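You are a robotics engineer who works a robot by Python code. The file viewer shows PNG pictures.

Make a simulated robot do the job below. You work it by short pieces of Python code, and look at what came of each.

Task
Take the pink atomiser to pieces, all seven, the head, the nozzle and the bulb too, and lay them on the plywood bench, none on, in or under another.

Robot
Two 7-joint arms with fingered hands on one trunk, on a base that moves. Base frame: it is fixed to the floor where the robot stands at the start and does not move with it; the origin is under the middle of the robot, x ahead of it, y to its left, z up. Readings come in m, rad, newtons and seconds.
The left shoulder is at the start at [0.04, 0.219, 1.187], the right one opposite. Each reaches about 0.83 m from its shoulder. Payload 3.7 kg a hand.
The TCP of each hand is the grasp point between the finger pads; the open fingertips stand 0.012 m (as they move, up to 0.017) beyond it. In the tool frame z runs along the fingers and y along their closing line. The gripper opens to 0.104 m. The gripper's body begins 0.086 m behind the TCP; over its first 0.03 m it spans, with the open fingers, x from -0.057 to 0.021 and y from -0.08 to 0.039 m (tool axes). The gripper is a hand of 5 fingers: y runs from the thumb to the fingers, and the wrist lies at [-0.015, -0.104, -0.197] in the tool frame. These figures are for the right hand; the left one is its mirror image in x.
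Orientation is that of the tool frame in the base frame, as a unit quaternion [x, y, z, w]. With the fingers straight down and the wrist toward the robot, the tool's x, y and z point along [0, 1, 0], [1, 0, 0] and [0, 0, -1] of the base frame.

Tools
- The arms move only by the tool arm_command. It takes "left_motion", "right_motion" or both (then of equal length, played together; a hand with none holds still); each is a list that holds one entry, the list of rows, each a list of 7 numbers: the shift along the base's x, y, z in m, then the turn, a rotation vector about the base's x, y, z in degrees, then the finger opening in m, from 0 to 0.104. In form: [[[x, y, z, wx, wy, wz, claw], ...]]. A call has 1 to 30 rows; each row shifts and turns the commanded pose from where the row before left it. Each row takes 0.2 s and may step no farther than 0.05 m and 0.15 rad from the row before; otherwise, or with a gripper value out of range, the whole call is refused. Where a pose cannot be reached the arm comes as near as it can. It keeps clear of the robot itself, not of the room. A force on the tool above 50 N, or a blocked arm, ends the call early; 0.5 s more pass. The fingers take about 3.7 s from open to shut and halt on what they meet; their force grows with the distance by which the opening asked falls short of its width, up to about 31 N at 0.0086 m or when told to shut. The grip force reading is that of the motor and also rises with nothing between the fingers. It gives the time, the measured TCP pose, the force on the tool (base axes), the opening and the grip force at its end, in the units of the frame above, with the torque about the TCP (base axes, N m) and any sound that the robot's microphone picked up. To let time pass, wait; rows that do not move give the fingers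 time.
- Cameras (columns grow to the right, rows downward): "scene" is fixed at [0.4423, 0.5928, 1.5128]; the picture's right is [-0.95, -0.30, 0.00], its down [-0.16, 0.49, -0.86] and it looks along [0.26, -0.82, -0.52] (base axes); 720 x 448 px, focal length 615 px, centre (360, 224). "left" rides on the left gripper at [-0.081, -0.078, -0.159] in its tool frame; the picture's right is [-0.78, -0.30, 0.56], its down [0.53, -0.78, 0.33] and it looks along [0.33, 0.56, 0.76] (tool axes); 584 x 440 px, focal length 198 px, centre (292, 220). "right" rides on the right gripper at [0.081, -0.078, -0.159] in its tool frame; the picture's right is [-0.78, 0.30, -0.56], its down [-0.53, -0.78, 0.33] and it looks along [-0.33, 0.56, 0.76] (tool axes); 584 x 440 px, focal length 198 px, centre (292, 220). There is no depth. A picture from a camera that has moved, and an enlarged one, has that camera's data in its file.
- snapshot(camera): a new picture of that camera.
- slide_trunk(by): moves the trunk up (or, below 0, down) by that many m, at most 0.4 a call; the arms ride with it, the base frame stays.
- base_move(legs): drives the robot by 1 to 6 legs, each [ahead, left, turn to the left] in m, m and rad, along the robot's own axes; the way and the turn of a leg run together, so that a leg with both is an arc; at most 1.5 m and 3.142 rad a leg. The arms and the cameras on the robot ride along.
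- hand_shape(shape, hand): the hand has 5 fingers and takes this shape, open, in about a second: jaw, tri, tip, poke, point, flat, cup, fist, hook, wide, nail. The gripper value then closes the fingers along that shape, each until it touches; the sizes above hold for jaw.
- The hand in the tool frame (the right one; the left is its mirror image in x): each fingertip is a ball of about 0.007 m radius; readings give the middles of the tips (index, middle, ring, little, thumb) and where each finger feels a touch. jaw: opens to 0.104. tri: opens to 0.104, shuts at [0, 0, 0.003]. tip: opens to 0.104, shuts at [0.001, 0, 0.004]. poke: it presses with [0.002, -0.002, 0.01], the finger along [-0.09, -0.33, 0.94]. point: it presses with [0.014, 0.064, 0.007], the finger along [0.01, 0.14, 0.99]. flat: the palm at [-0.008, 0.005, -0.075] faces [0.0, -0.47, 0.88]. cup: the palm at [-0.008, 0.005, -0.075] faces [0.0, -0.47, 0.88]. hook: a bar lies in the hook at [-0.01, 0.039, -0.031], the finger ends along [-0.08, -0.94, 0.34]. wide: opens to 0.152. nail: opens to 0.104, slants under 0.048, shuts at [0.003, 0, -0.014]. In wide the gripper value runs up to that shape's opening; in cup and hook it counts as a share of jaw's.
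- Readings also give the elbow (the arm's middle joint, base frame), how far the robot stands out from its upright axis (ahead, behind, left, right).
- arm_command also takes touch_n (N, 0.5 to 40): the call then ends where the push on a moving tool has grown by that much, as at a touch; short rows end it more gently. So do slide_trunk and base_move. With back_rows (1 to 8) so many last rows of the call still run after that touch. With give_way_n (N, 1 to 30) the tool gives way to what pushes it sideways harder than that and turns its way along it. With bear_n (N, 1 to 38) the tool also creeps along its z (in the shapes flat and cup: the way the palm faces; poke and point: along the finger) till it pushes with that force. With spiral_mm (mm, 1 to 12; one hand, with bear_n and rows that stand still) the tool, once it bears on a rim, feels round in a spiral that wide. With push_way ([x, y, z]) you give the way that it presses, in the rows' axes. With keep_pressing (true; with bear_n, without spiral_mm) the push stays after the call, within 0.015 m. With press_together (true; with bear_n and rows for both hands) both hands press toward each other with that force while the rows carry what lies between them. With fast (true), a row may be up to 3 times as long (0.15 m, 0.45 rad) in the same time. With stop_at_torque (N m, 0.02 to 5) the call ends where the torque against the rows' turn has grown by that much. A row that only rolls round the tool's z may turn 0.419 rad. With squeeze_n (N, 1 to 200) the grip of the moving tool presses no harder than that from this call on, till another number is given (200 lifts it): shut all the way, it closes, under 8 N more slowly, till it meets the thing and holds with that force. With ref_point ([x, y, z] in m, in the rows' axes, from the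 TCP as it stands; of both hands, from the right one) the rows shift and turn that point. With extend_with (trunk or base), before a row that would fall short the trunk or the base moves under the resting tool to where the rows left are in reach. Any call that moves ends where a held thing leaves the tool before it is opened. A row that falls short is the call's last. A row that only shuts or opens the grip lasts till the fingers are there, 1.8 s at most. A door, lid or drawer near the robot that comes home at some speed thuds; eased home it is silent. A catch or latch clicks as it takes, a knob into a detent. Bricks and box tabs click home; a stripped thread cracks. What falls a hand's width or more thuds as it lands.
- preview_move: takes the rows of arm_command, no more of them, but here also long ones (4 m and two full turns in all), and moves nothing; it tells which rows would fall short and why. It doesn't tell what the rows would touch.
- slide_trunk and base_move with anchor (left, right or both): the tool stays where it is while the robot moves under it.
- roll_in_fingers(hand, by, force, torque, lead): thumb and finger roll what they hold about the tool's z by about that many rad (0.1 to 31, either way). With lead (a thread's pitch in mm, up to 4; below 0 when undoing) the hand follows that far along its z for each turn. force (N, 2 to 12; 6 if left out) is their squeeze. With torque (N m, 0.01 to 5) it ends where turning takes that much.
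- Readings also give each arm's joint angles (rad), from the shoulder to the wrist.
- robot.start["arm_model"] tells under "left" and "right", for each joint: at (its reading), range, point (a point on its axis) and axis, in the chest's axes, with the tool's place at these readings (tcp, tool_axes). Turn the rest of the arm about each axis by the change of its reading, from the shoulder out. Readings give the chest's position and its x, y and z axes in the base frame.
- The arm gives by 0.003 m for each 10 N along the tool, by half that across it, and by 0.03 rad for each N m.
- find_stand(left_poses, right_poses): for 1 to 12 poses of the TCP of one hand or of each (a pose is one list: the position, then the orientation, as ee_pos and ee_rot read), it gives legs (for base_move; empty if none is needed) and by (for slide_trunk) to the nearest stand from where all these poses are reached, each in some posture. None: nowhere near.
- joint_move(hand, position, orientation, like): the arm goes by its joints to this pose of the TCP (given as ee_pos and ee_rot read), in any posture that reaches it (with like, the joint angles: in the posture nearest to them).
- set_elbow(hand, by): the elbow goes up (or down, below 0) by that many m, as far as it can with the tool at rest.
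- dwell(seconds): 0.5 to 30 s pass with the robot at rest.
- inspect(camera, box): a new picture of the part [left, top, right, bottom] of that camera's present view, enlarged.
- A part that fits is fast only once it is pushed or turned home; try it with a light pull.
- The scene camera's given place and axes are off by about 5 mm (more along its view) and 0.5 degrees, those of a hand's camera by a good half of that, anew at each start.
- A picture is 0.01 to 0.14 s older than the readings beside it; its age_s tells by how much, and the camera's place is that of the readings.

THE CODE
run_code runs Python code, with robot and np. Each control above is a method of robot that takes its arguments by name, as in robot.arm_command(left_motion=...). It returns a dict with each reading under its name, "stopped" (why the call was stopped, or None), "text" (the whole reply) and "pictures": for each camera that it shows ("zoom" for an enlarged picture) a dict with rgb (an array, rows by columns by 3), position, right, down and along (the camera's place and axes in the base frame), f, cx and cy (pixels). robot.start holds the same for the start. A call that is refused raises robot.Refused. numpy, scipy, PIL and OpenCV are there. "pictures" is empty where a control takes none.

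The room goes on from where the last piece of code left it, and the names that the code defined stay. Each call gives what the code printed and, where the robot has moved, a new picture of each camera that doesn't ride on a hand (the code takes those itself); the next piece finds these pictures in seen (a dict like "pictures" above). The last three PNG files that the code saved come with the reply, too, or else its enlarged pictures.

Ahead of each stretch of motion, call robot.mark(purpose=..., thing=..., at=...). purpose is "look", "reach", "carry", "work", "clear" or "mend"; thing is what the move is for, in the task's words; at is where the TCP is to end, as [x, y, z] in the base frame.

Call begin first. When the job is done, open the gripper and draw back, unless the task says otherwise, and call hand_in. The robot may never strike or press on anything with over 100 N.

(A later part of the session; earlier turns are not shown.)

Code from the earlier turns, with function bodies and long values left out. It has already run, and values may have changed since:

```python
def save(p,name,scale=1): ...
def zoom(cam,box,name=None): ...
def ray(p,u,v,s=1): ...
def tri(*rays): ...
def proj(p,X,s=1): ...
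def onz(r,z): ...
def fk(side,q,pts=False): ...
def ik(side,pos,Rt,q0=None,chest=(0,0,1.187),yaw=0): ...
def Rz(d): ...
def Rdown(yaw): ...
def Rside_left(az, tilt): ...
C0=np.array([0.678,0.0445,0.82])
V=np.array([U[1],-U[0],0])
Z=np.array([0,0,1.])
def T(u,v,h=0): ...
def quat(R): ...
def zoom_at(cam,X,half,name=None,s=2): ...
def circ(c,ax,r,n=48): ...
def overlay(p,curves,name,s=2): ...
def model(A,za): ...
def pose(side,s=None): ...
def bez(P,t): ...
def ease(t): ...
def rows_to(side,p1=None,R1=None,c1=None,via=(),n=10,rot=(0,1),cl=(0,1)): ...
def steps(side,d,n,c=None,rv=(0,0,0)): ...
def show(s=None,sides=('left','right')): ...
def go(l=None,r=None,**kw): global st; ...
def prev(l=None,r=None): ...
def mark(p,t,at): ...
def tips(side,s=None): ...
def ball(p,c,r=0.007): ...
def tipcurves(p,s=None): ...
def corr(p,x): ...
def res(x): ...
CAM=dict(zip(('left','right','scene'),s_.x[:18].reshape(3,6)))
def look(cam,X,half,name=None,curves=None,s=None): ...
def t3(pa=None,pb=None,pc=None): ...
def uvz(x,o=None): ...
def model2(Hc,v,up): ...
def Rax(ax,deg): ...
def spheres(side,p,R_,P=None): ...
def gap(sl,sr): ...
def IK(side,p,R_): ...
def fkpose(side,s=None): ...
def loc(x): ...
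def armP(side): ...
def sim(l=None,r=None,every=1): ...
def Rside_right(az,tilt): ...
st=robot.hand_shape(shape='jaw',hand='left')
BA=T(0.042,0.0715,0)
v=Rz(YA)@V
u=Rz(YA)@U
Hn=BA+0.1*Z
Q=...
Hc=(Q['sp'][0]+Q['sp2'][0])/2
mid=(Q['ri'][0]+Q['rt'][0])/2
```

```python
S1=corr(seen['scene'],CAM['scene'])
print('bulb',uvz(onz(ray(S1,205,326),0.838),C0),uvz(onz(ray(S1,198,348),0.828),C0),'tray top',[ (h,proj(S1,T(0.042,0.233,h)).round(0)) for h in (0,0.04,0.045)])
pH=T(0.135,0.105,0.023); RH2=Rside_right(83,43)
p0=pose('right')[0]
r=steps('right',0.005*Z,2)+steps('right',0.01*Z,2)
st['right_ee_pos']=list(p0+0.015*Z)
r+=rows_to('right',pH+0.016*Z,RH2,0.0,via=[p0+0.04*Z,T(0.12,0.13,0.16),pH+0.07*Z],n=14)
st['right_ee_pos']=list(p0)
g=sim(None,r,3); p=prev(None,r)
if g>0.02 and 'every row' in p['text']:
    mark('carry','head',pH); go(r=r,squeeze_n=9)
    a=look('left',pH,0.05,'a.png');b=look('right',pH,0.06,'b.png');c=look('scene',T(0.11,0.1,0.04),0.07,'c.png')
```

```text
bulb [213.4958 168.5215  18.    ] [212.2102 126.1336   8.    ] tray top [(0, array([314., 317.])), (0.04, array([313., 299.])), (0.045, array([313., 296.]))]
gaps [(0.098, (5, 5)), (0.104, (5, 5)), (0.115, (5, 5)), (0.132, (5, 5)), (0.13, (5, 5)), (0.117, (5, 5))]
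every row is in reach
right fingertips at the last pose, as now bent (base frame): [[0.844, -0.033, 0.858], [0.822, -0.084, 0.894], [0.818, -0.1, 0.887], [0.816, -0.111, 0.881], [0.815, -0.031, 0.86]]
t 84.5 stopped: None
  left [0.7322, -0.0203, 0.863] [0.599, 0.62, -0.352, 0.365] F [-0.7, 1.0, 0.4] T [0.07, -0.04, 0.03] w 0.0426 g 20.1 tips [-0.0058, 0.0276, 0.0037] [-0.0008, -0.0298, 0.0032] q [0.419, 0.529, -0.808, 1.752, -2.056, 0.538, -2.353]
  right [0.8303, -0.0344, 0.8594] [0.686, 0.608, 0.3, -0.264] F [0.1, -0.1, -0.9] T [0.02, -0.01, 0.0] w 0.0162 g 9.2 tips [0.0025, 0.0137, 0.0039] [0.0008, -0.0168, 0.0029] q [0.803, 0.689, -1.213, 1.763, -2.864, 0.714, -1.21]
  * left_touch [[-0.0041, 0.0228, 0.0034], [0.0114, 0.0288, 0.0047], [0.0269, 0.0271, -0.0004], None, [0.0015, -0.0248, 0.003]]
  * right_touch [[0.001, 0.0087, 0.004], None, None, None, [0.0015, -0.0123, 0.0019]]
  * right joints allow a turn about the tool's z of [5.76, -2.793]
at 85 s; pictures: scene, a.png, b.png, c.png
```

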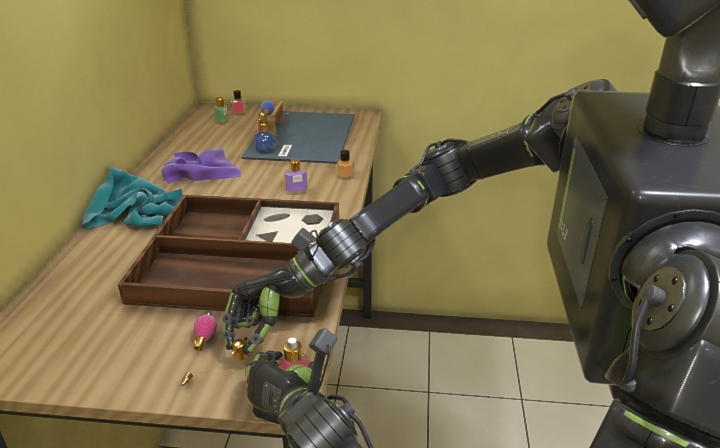

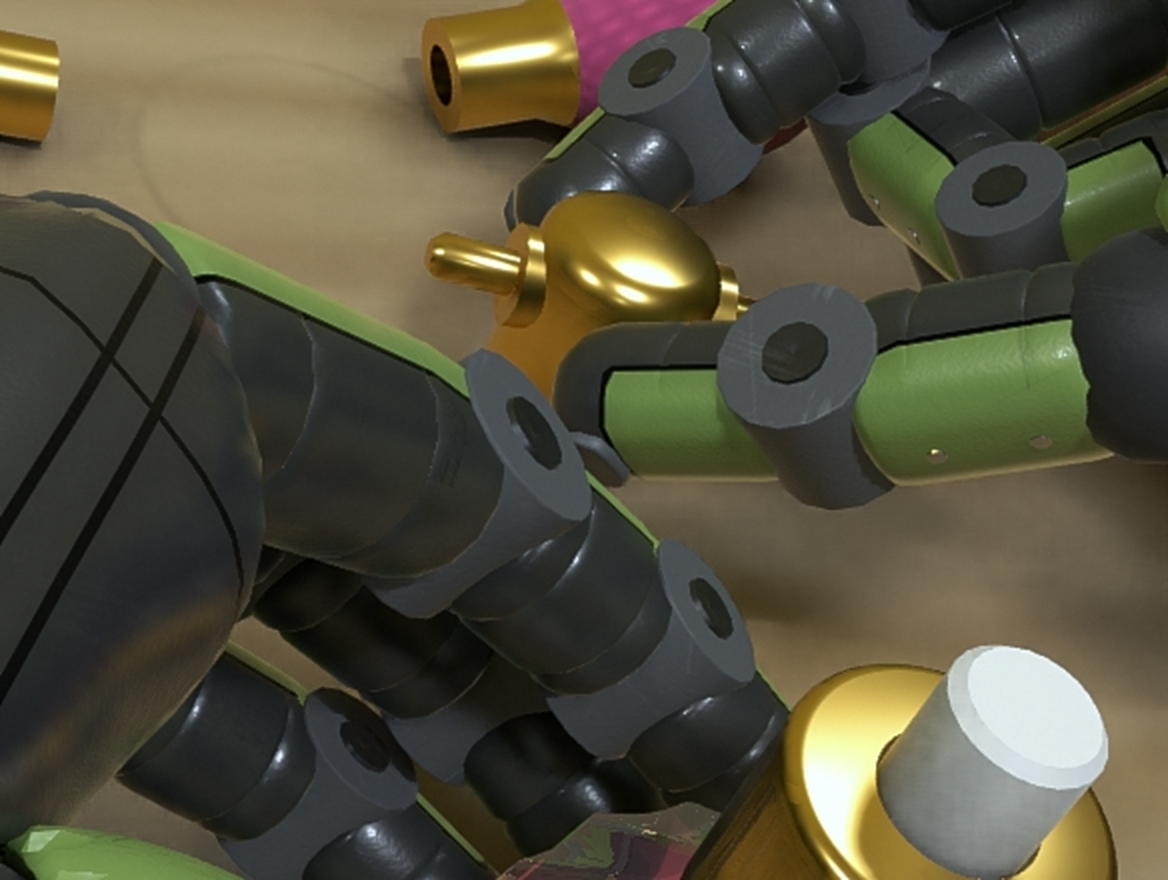

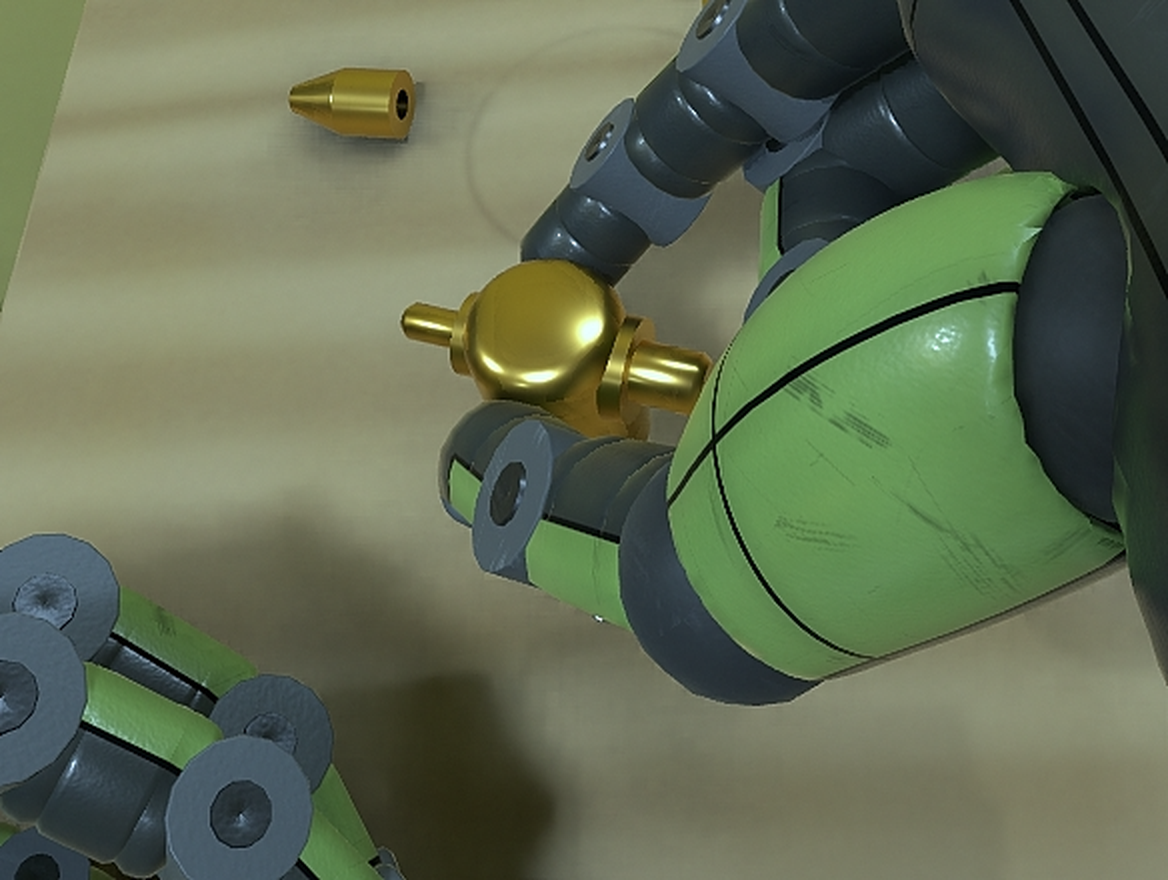

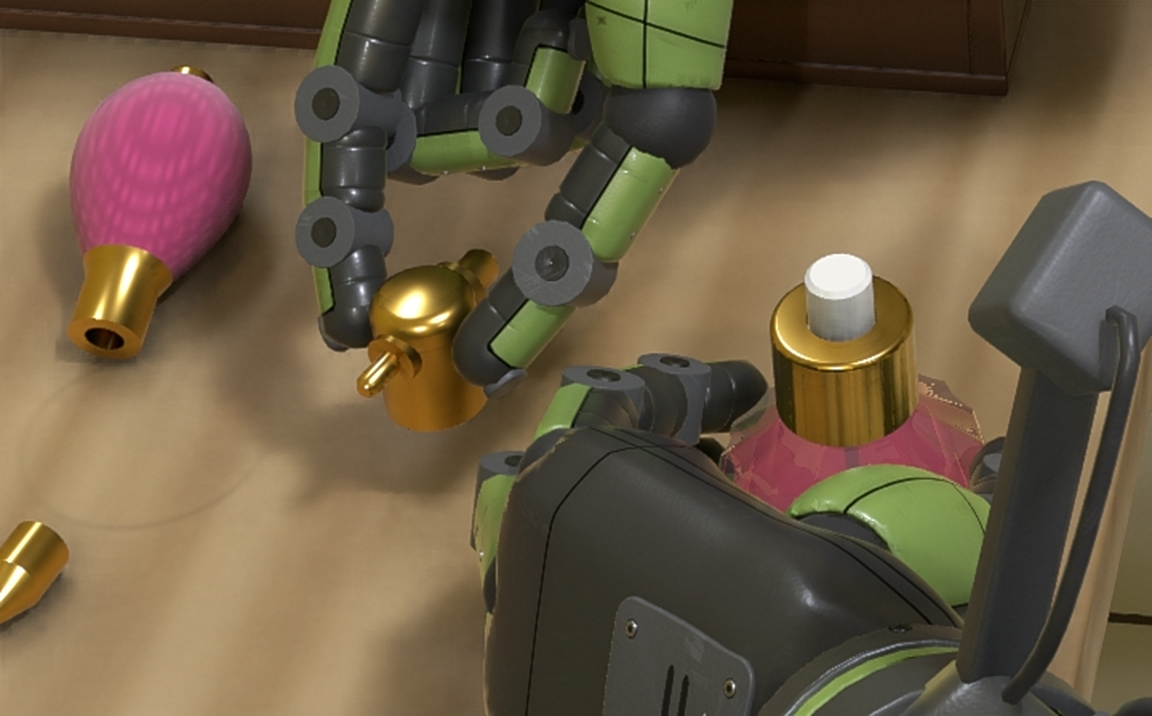

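```python
mark('carry','head',pH)
go(r=steps('right',-0.01*Z,2)+steps('right',-0.012*Z,8),touch_n=2.0)
b=look('right',pH,0.06,'b.png');c=look('scene',T(0.12,0.1,0.02),0.06,'c.png')
```

```text
t 86.8 stopped: None
  left [0.7321, -0.0205, 0.8627] [0.598, 0.62, -0.353, 0.365] F [-0.1, 0.7, -0.5] T [0.03, -0.07, 0.01] w 0.0429 g 20.0 tips [-0.0057, 0.0276, 0.0038] [-0.0008, -0.0298, 0.0032] q [0.419, 0.529, -0.808, 1.752, -2.056, 0.536, -2.354]
  right [0.83, -0.0348, 0.8411] [0.686, 0.608, 0.301, -0.263] F [0.7, -0.8, 1.2] T [-0.02, -0.01, -0.01] w 0.0162 g 9.5 tips [0.0025, 0.0137, 0.0039] [0.0008, -0.0168, 0.0029] q [0.639, 0.627, -1.033, 1.721, -2.868, 0.702, -1.377]
  * left_touch [[-0.0039, 0.0228, 0.003], [0.0107, 0.0276, 0.0057], [0.0268, 0.0256, 0.0012], None, [-0.0003, -0.0249, 0.003]]
  * right_touch [[0.0011, 0.0089, 0.0042], None, None, None, [0.0013, -0.0119, 0.0021]]
  * right joints allow a turn about the tool's z of [5.236, -2.793]
at 87 s; pictures: scene, b.png, c.png
```

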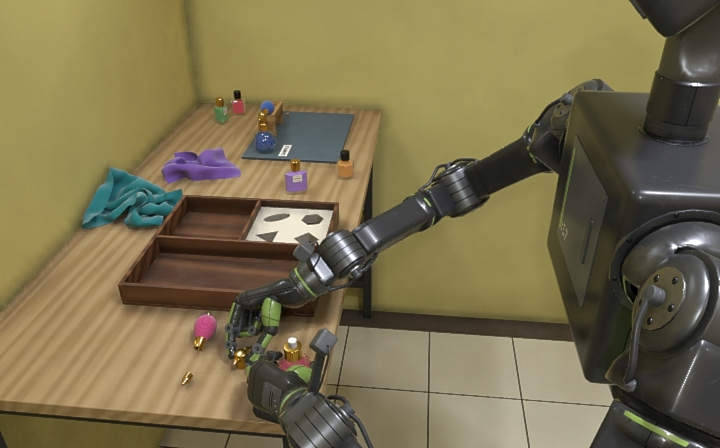

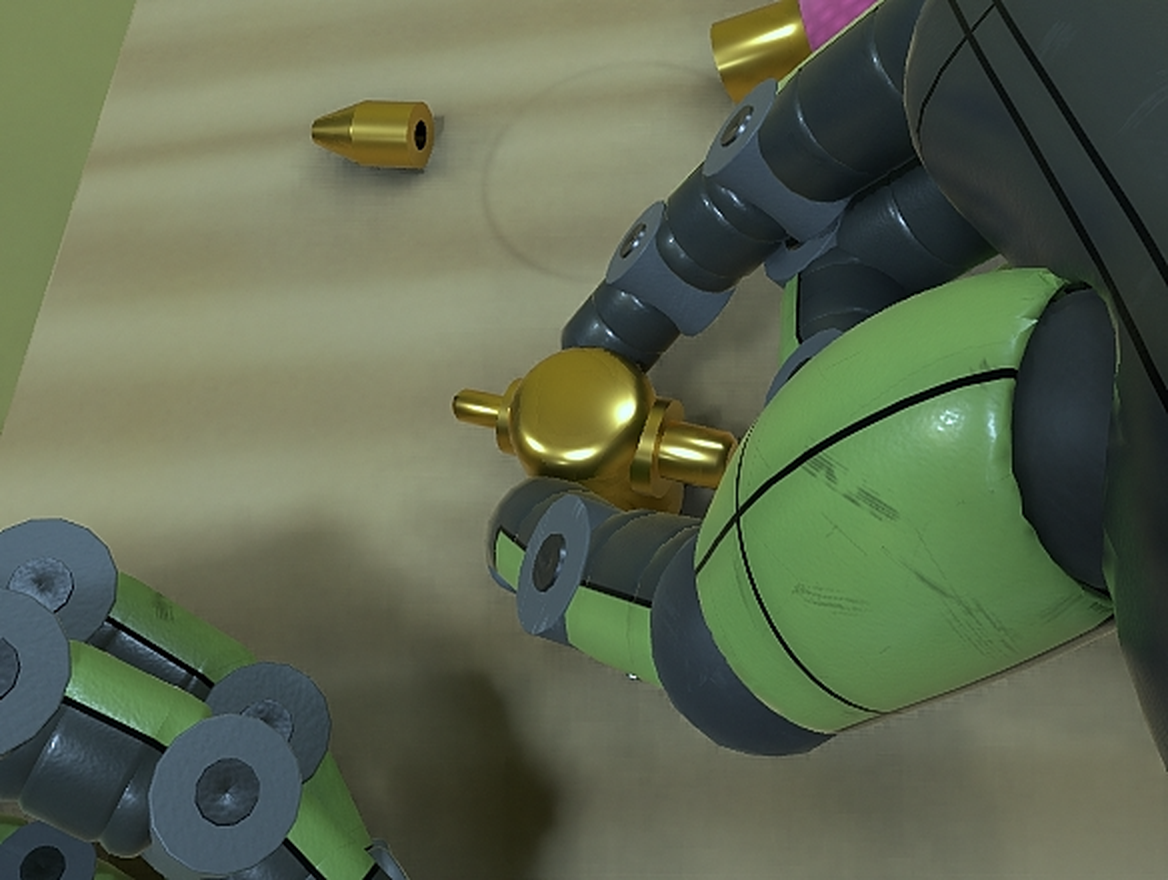

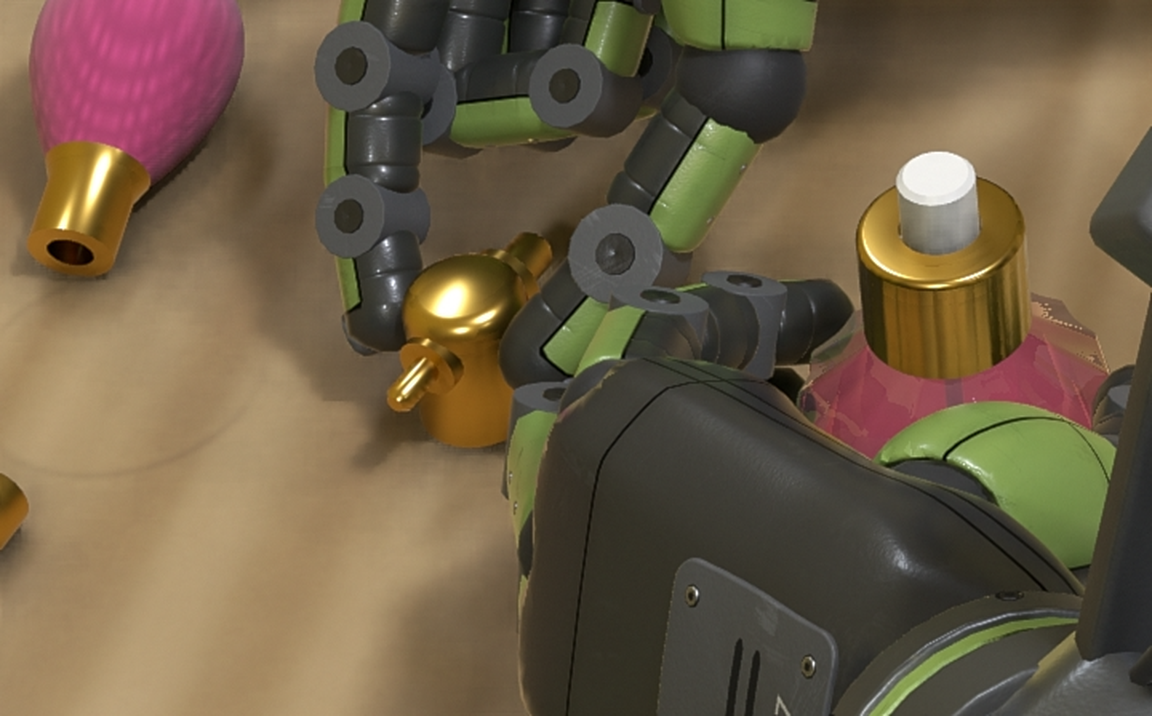

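```python
mark('clear','head',pose('right')[0])
go(r=steps('right',[0,0,0],1,0.021)+steps('right',[0,0,0],1,0.025)+steps('right',0.002*Z,2,0.034))
RC=Rdown(36); pr=BA+0.112*Z; p0=pose('right')[0]
r=rows_to('right',pr,RC,0.042,via=[p0+0.09*Z+0.005*V,T(0.1,0.12,0.15),pr+0.04*Z],n=15,rot=(0.15,0.9))
g=sim(None,r,2); p=prev(None,r)
if g>0.02 and 'every row' in p['text']:
    mark('reach','collar',pr); go(r=r)
    a=look('left',BA+0.09*Z,0.045,'a.png');b=look('right',BA+0.09*Z,0.045,'b.png');c=look('scene',BA+0.09*Z,0.045,'c.png')
```

```text
t 88.7 stopped: None
  left [0.7321, -0.0204, 0.8628] [0.598, 0.62, -0.353, 0.365] F [1.1, -0.1, -0.2] T [0.03, -0.05, 0.02] w 0.0429 g 19.9 tips [-0.0057, 0.0276, 0.0038] [-0.0008, -0.0298, 0.0032] q [0.419, 0.529, -0.808, 1.752, -2.056, 0.536, -2.354]
  right [0.8301, -0.0354, 0.8411] [0.686, 0.608, 0.3, -0.264] F [-1.0, 0.3, 0.9] T [0.01, -0.01, 0.02] w 0.0336 g 0.0 tips [0.0003, 0.024, 0.0052] [0.0002, -0.0253, 0.0027] q [0.641, 0.63, -1.035, 1.724, -2.862, 0.703, -1.377]
  * left_touch [[-0.004, 0.0229, 0.0031], [0.0112, 0.0275, 0.0052], [0.0267, 0.0256, 0.0004], None, [-0.0006, -0.0251, 0.0033]]
  * right joints allow a turn about the tool's z of [5.236, -2.793]
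gaps [(0.115, (5, 5)), (0.119, (5, 5)), (0.127, (5, 5)), (0.128, (5, 5)), (0.111, (0, 0)), (0.088, (0, 0)), (0.069, (0, 0)), (0.06, (0, 0))]
every row is in reach
right fingertips at the last pose, as now bent (base frame): [[0.751, -0.003, 0.927], [0.735, -0.027, 0.98], [0.741, -0.042, 0.987], [0.747, -0.052, 0.993], [0.712, -0.033, 0.928]]
t 92.9 stopped: None
  left [0.732, -0.0205, 0.8629] [0.598, 0.62, -0.354, 0.365] F [0.0, -0.9, 0.8] T [-0.02, -0.01, -0.04] w 0.0428 g 19.8 tips [-0.0057, 0.0276, 0.0038] [-0.0008, -0.0298, 0.0032] q [0.419, 0.529, -0.808, 1.752, -2.056, 0.538, -2.353]
  right [0.7338, -0.0175, 0.9306] [0.455, 0.891, 0.0, 0.0] F [-0.8, -0.1, -0.3] T [-0.01, 0.01, 0.01] w 0.0402 g 0.1 tips [0.0, 0.0276, 0.0038] [0.0003, -0.0291, 0.0038] q [1.229, 0.543, -1.375, 2.005, -2.372, 1.344, -2.131]
  * left_touch [[-0.0041, 0.0232, 0.003], [0.011, 0.0287, 0.0045], [0.027, 0.0259, 0.0009], None, [0.0012, -0.0251, 0.0038]]
  * right joints allow a turn about the tool's z of [5.411, -0.524]
at 93 s; pictures: scene, a.png, b.png, c.png
```

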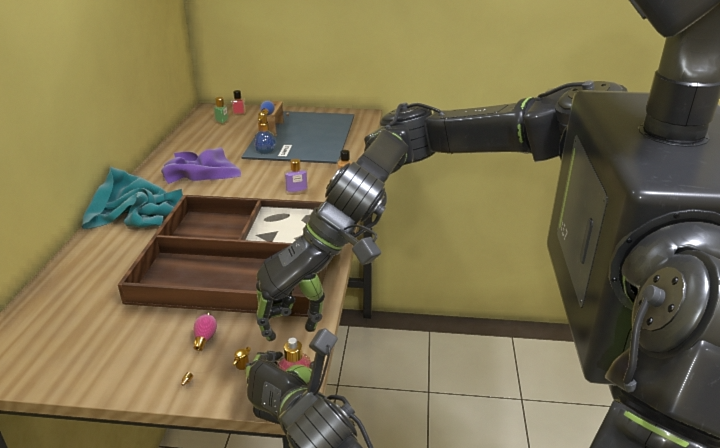

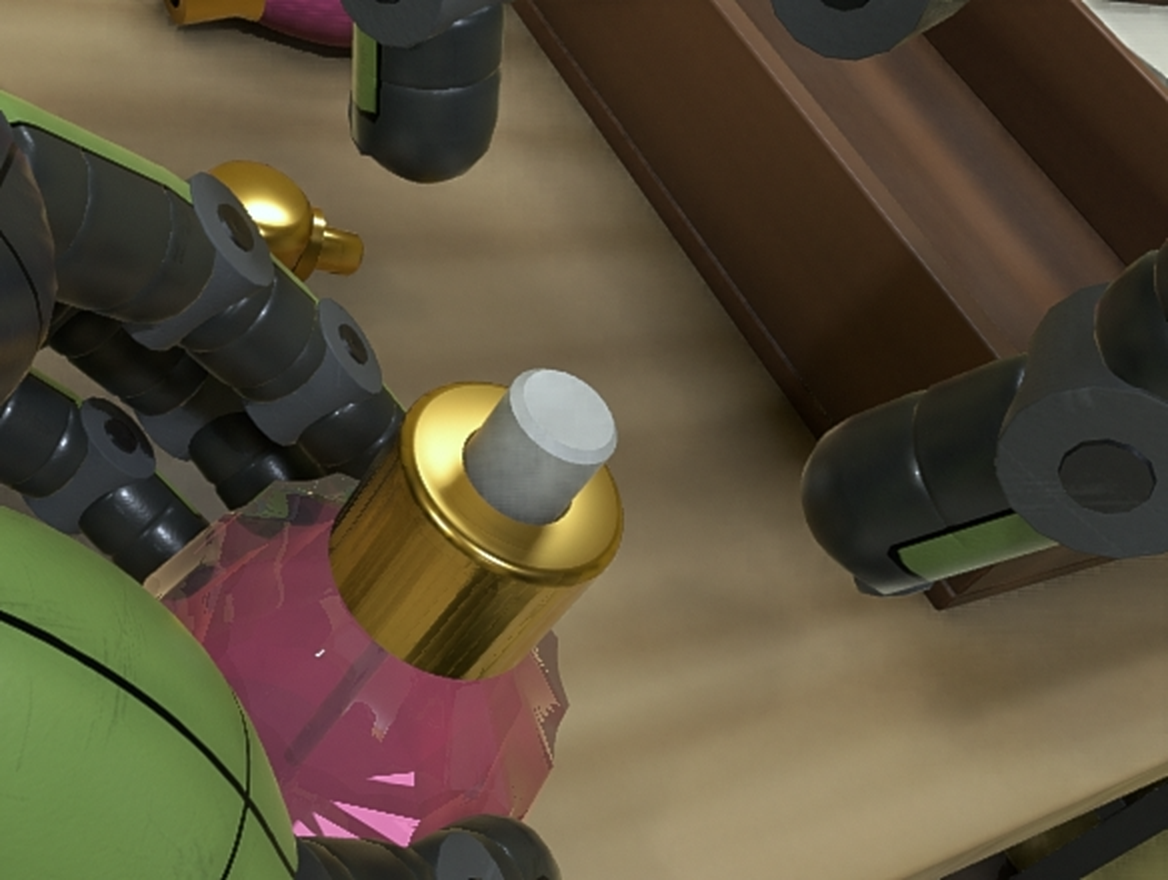

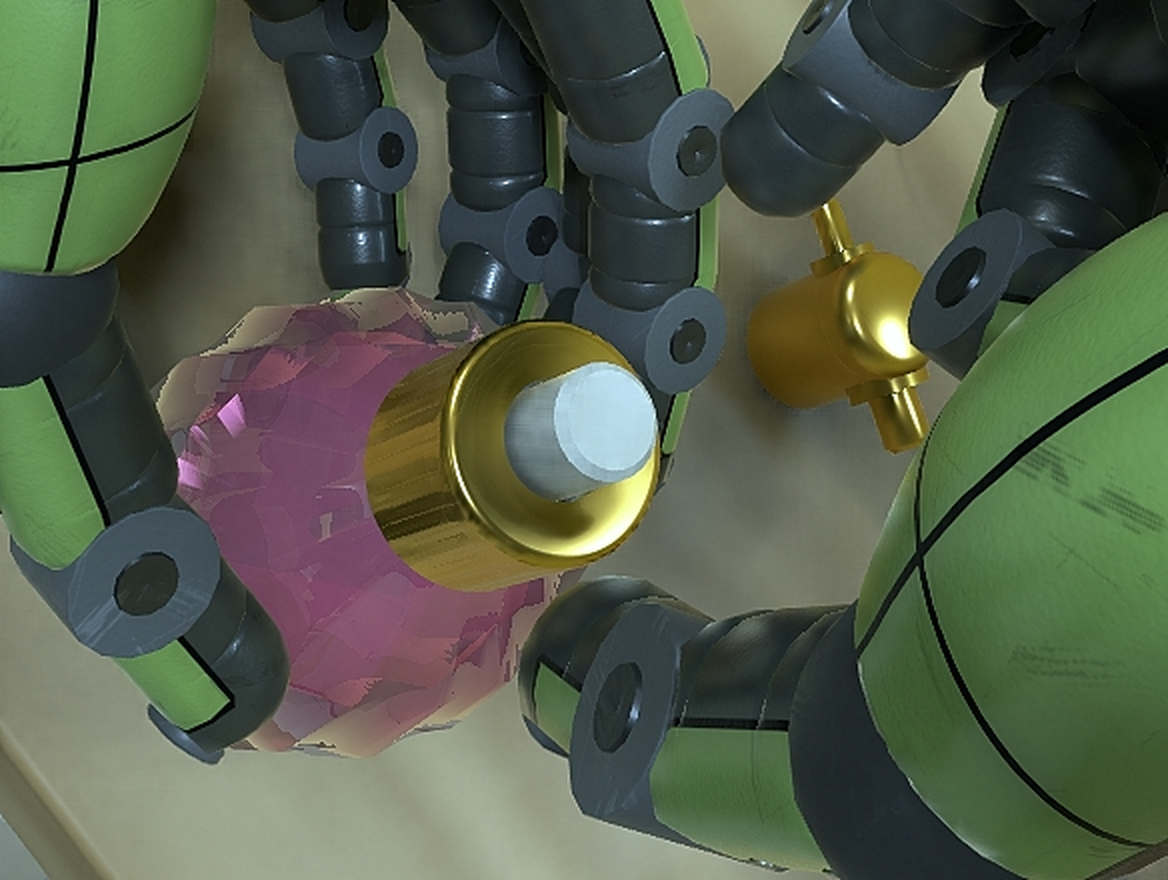

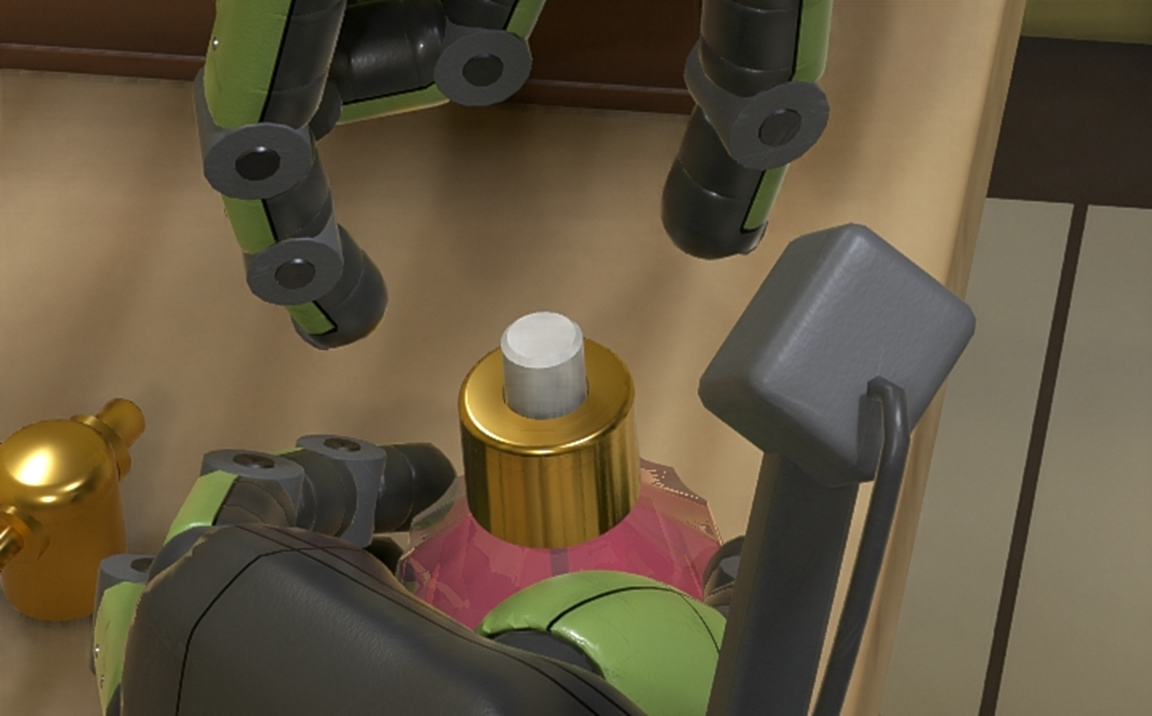

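```python
Q=dict(st=t3((564,414),(608,421),(542,338)),ct=t3((516,476),(557,440),(546,386)),cb=t3((436,579),(470,477),(554,486)),ri=t3((426,110),(789,147),(341,295)),rt=t3((890,497),(600,656),(708,212)))
for k,(x,e) in Q.items(): print(k,uvz(x,BA).round(1),e)
mid=(Q['ri'][0]+Q['rt'][0])/2; print(uvz(mid,BA),uvz((tips('right')[0]+tips('right')[4])/2,BA))
CT=Q['ct'][0]; STOP=Q['st'][0]
d=CT-0.0075*Z+0.0008*RC[:,1]-mid; print(d)
if np.linalg.norm(d+0.036*Z)<0.007:
    mark('reach','collar',pose('right')[0]+d)
    go(r=rows_to('right',pose('right')[0]+d,None,0.035,n=6))
    a=look('left',BA+0.075*Z,0.04,'a.png');b=look('right',BA+0.075*Z,0.04,'b.png');c=look('scene',BA+0.075*Z,0.045,'c.png')
```

```text
st [ 0.3  1.5 87.9] [1.9, 0.9, 1.2]
ct [ 0.1  1.3 77.8] [2.0, 1.0, 1.3]
cb [-0.   1.7 57.1] [2.0, 1.1, 1.2]
ri [ 27.3 -10.9 105. ] [2.2, 1.1, 1.2]
rt [-24.7  13.4 105.5] [1.1, 1.1, 0.2]
[  1.2695   1.2454 105.2541] [  0.8252  -0.1833 106.8   ]
[-0.0005  0.0001 -0.035 ]
t 94.5 stopped: None
  left [0.732, -0.0204, 0.8629] [0.598, 0.62, -0.354, 0.365] F [-1.0, 0.3, -0.7] T [0.03, -0.04, -0.03] w 0.043 g 19.7 tips [-0.0057, 0.0276, 0.0038] [-0.0008, -0.0298, 0.0032] q [0.419, 0.529, -0.808, 1.752, -2.056, 0.538, -2.353]
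  right [0.7322, -0.0174, 0.896] [0.455, 0.891, 0.0, 0.0] F [-0.4, 0.5, 0.0] T [0.01, -0.01, -0.01] w 0.0375 g 0.0 tips [-0.0003, 0.0253, 0.0033] [-0.0004, -0.0255, 0.0033] q [1.169, 0.545, -1.419, 1.983, -2.452, 1.286, -2.119]
  * left_touch [[-0.0042, 0.0232, 0.0032], [0.0111, 0.0276, 0.0046], [0.027, 0.0261, 0.0006], None, [0.0007, -0.0246, 0.0027]]
  * right joints allow a turn about the tool's z of [5.411, -0.698]
at 95 s; pictures: scene, a.png, b.png, c.png
```

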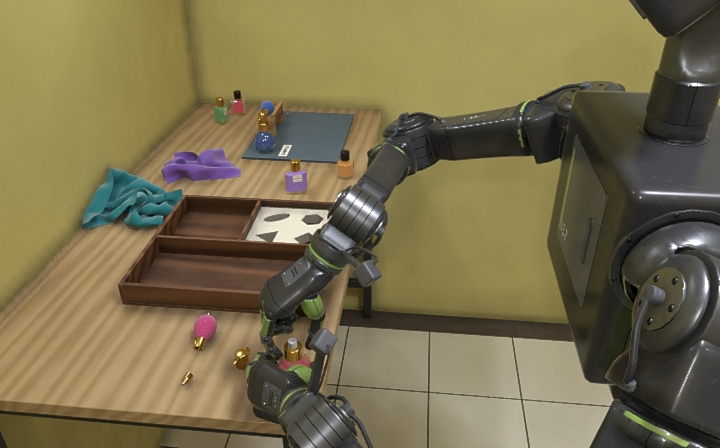

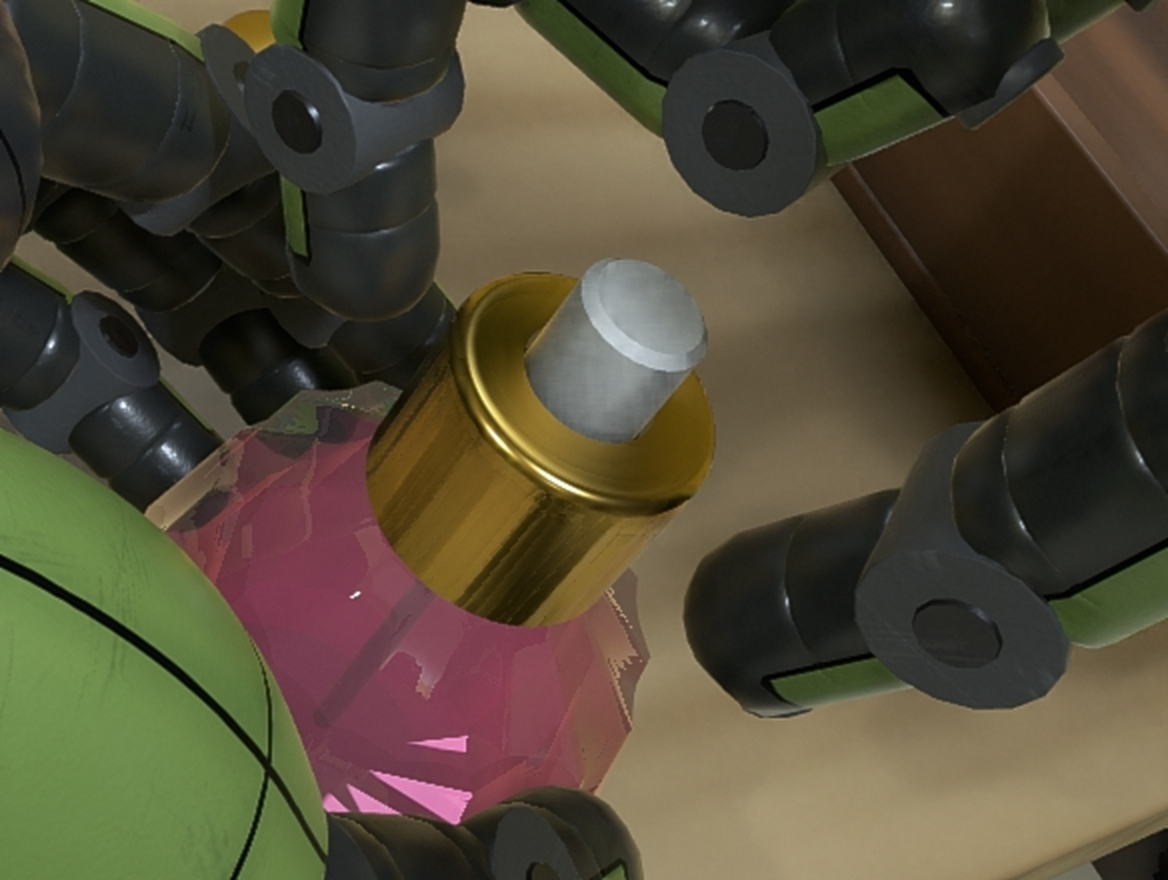

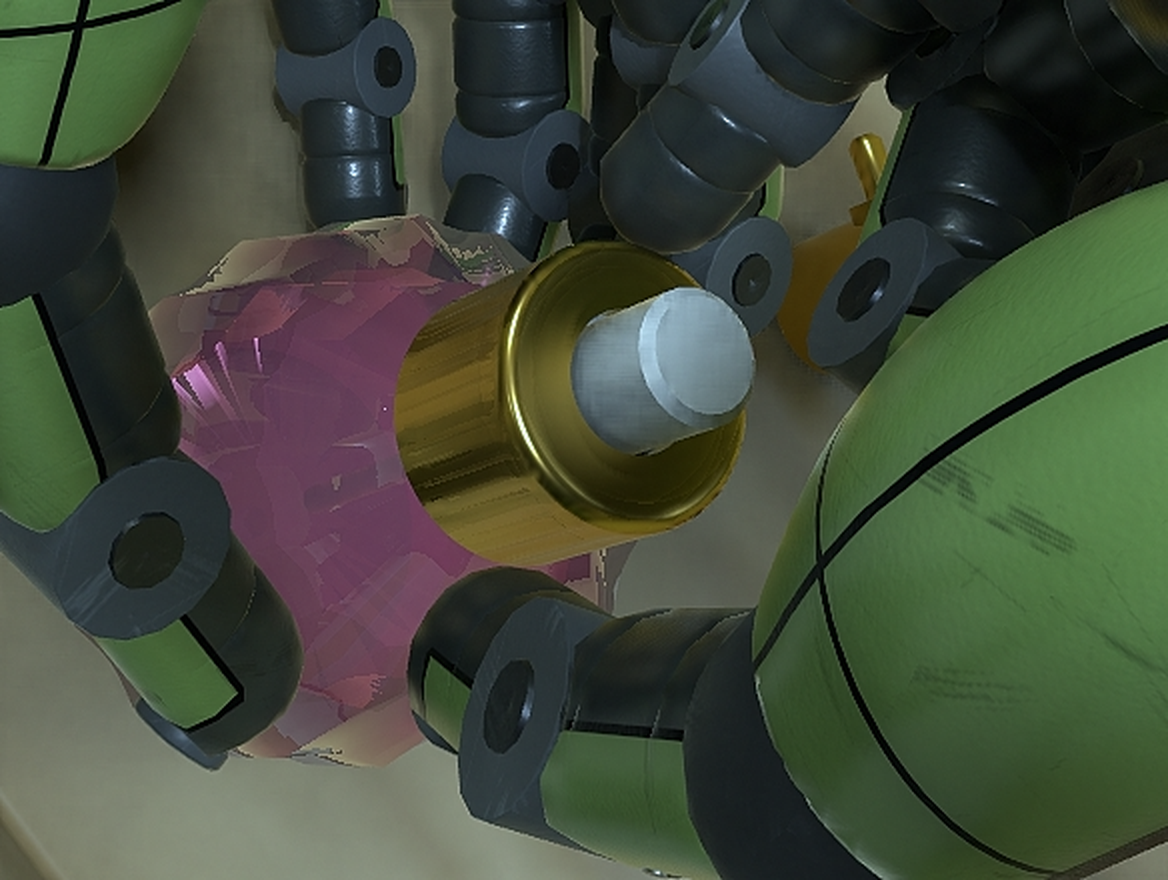

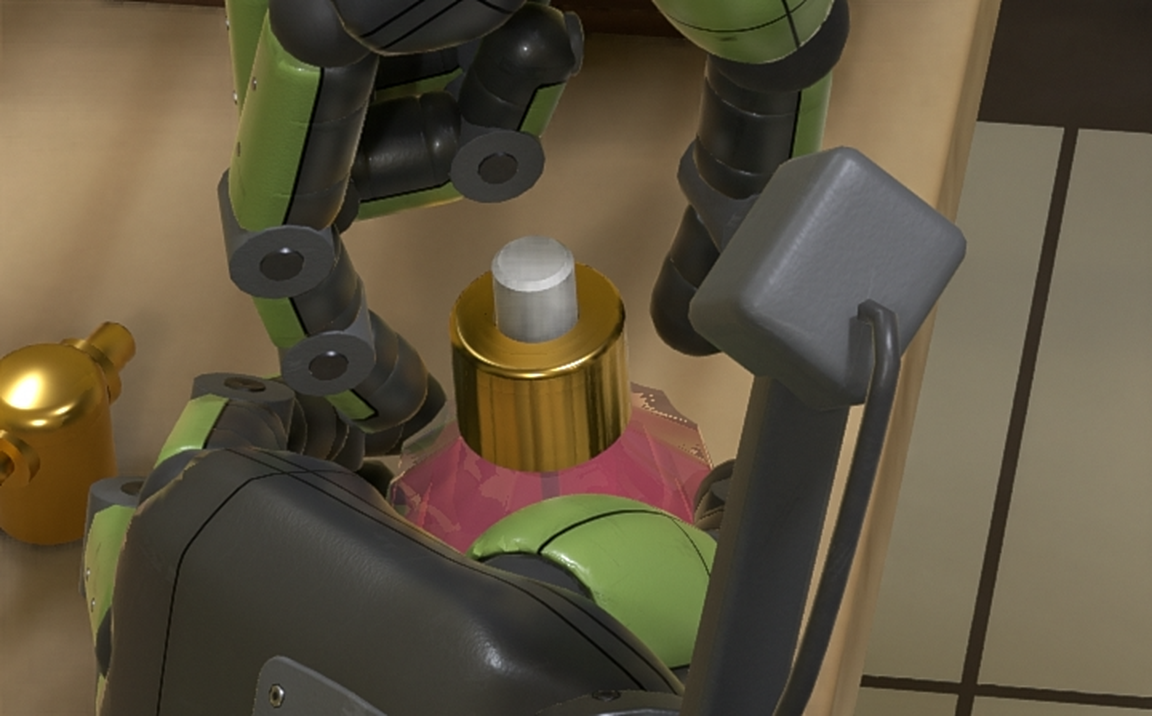

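```python
mark('work','collar',pose('right')[0]+0.002*Z)
st=robot.roll_in_fingers(hand='right',by=-3.2,force=9,lead=-2.5); show()
a=look('left',BA+0.075*Z,0.04,'a.png');b=look('right',BA+0.075*Z,0.04,'b.png');c=look('scene',BA+0.075*Z,0.045,'c.png')
```

```text
t 118.6 stopped: None
  left [0.732, -0.0203, 0.863] [0.598, 0.62, -0.354, 0.365] F [-0.7, -0.3, 0.1] T [0.05, 0.0, 0.02] w 0.0432 g 19.8 tips [-0.0061, 0.0261, 0.0031] [-0.0008, -0.0298, 0.0032] q [0.419, 0.529, -0.808, 1.752, -2.058, 0.538, -2.353]
  right [0.7309, -0.0164, 0.8976] [0.432, 0.902, -0.002, -0.001] F [0.0, 0.5, 0.3] T [-0.01, 0.01, 0.03] w 0.0299 g 0.0 tips [-0.0001, 0.0216, 0.0035] [0.0003, -0.0224, 0.003] q [1.698, 0.48, -2.026, 1.976, -2.318, 0.906, -1.778]
  * left_mean force [-0.21, -0.67, 0.99]
  * left_touch [[-0.0042, 0.0231, 0.0034], [0.0112, 0.0273, 0.0047], [0.0272, 0.0258, 0.0018], None, [0.0007, -0.0259, 0.0037]]
  * right_mean force [0.23, 0.22, -0.28]
  * fingers rolled -3.194
  * strokes 3
at 119 s; pictures: scene, a.png, b.png, c.png
```

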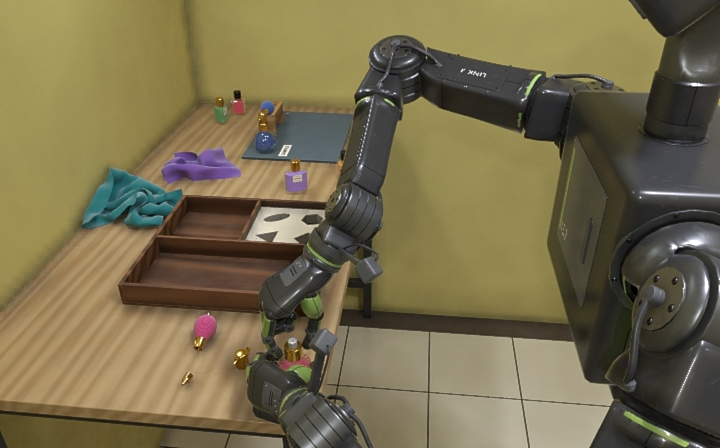

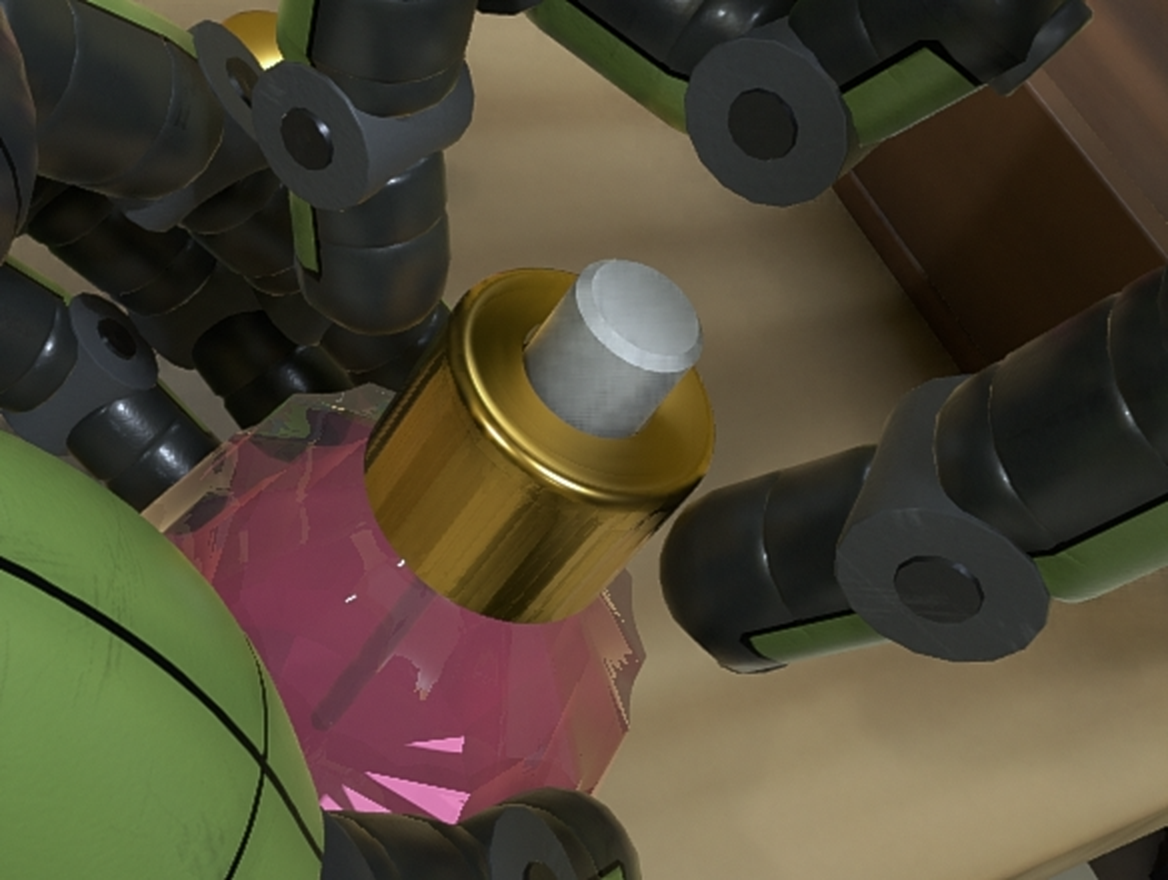

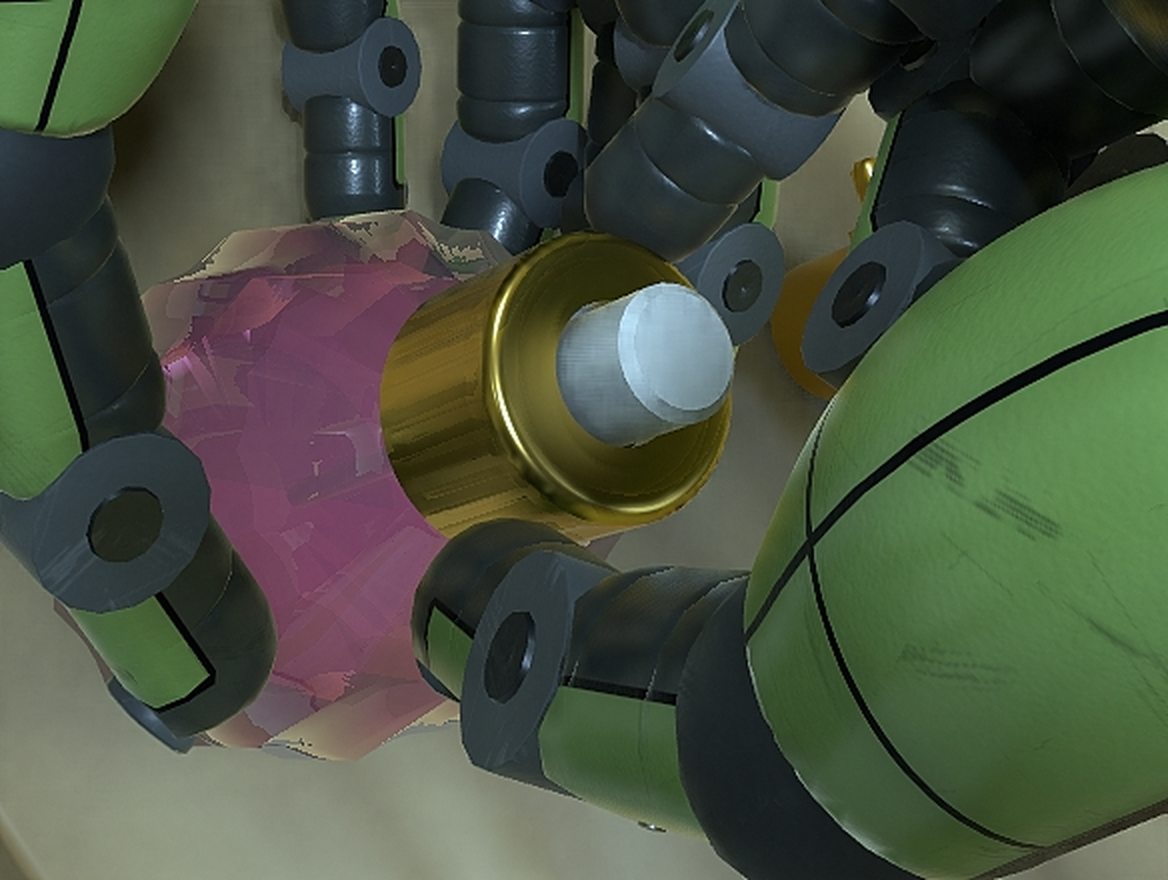

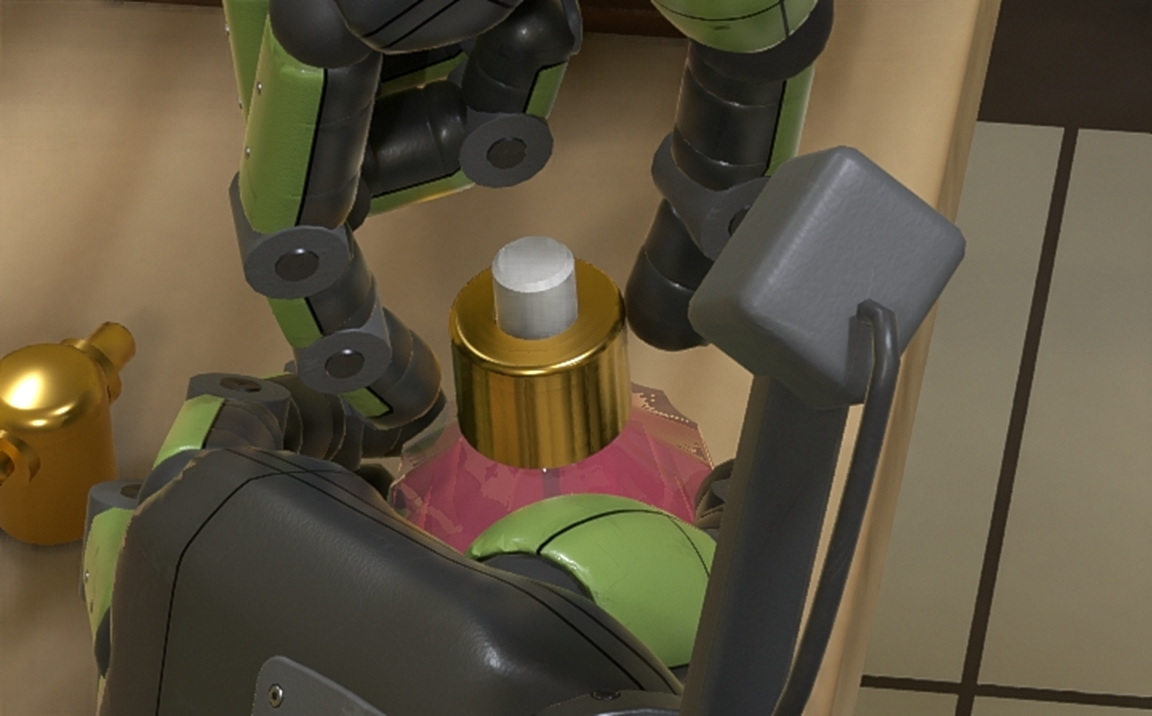

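```python
mark('work','collar',pose('right')[0]+0.004*Z)
st=robot.roll_in_fingers(hand='right',by=-12,force=8,lead=-2.0); show()
a=look('left',BA+0.075*Z,0.04,'a.png');b=look('right',BA+0.075*Z,0.04,'b.png');c=look('scene',BA+0.075*Z,0.045,'c.png')
```

```text
t 171.6 stopped: None
  left [0.7322, -0.0187, 0.8617] [0.598, 0.62, -0.354, 0.365] F [-0.2, 0.9, -1.2] T [0.04, 0.02, 0.0] w 0.0421 g 20.4 tips [-0.006, 0.0288, 0.0042] [-0.0008, -0.0289, 0.0024] q [0.419, 0.529, -0.806, 1.754, -2.058, 0.539, -2.351]
  right [0.7317, -0.0165, 0.9024] [0.662, 0.75, -0.003, -0.003] F [0.9, 0.5, -0.4] T [-0.05, 0.02, -0.03] w 0.029 g 0.0 tips [-0.0009, 0.0233, 0.0045] [0.0, -0.0233, 0.0028] q [1.742, 0.3, -2.044, 1.955, -2.241, 1.274, -1.204]
  * left_mean force [-0.71, -0.25, -1.33]
  * left_touch [[-0.0038, 0.0232, 0.0035], [0.0109, 0.0278, 0.0051], [0.0269, 0.0253, 0.0009], None, [0.0001, -0.0253, 0.003]]
  * right_mean force [0.54, 0.14, -0.54]
  * fingers rolled -12.008
  * strokes 5
at 172 s; pictures: scene, a.png, b.png, c.png
```

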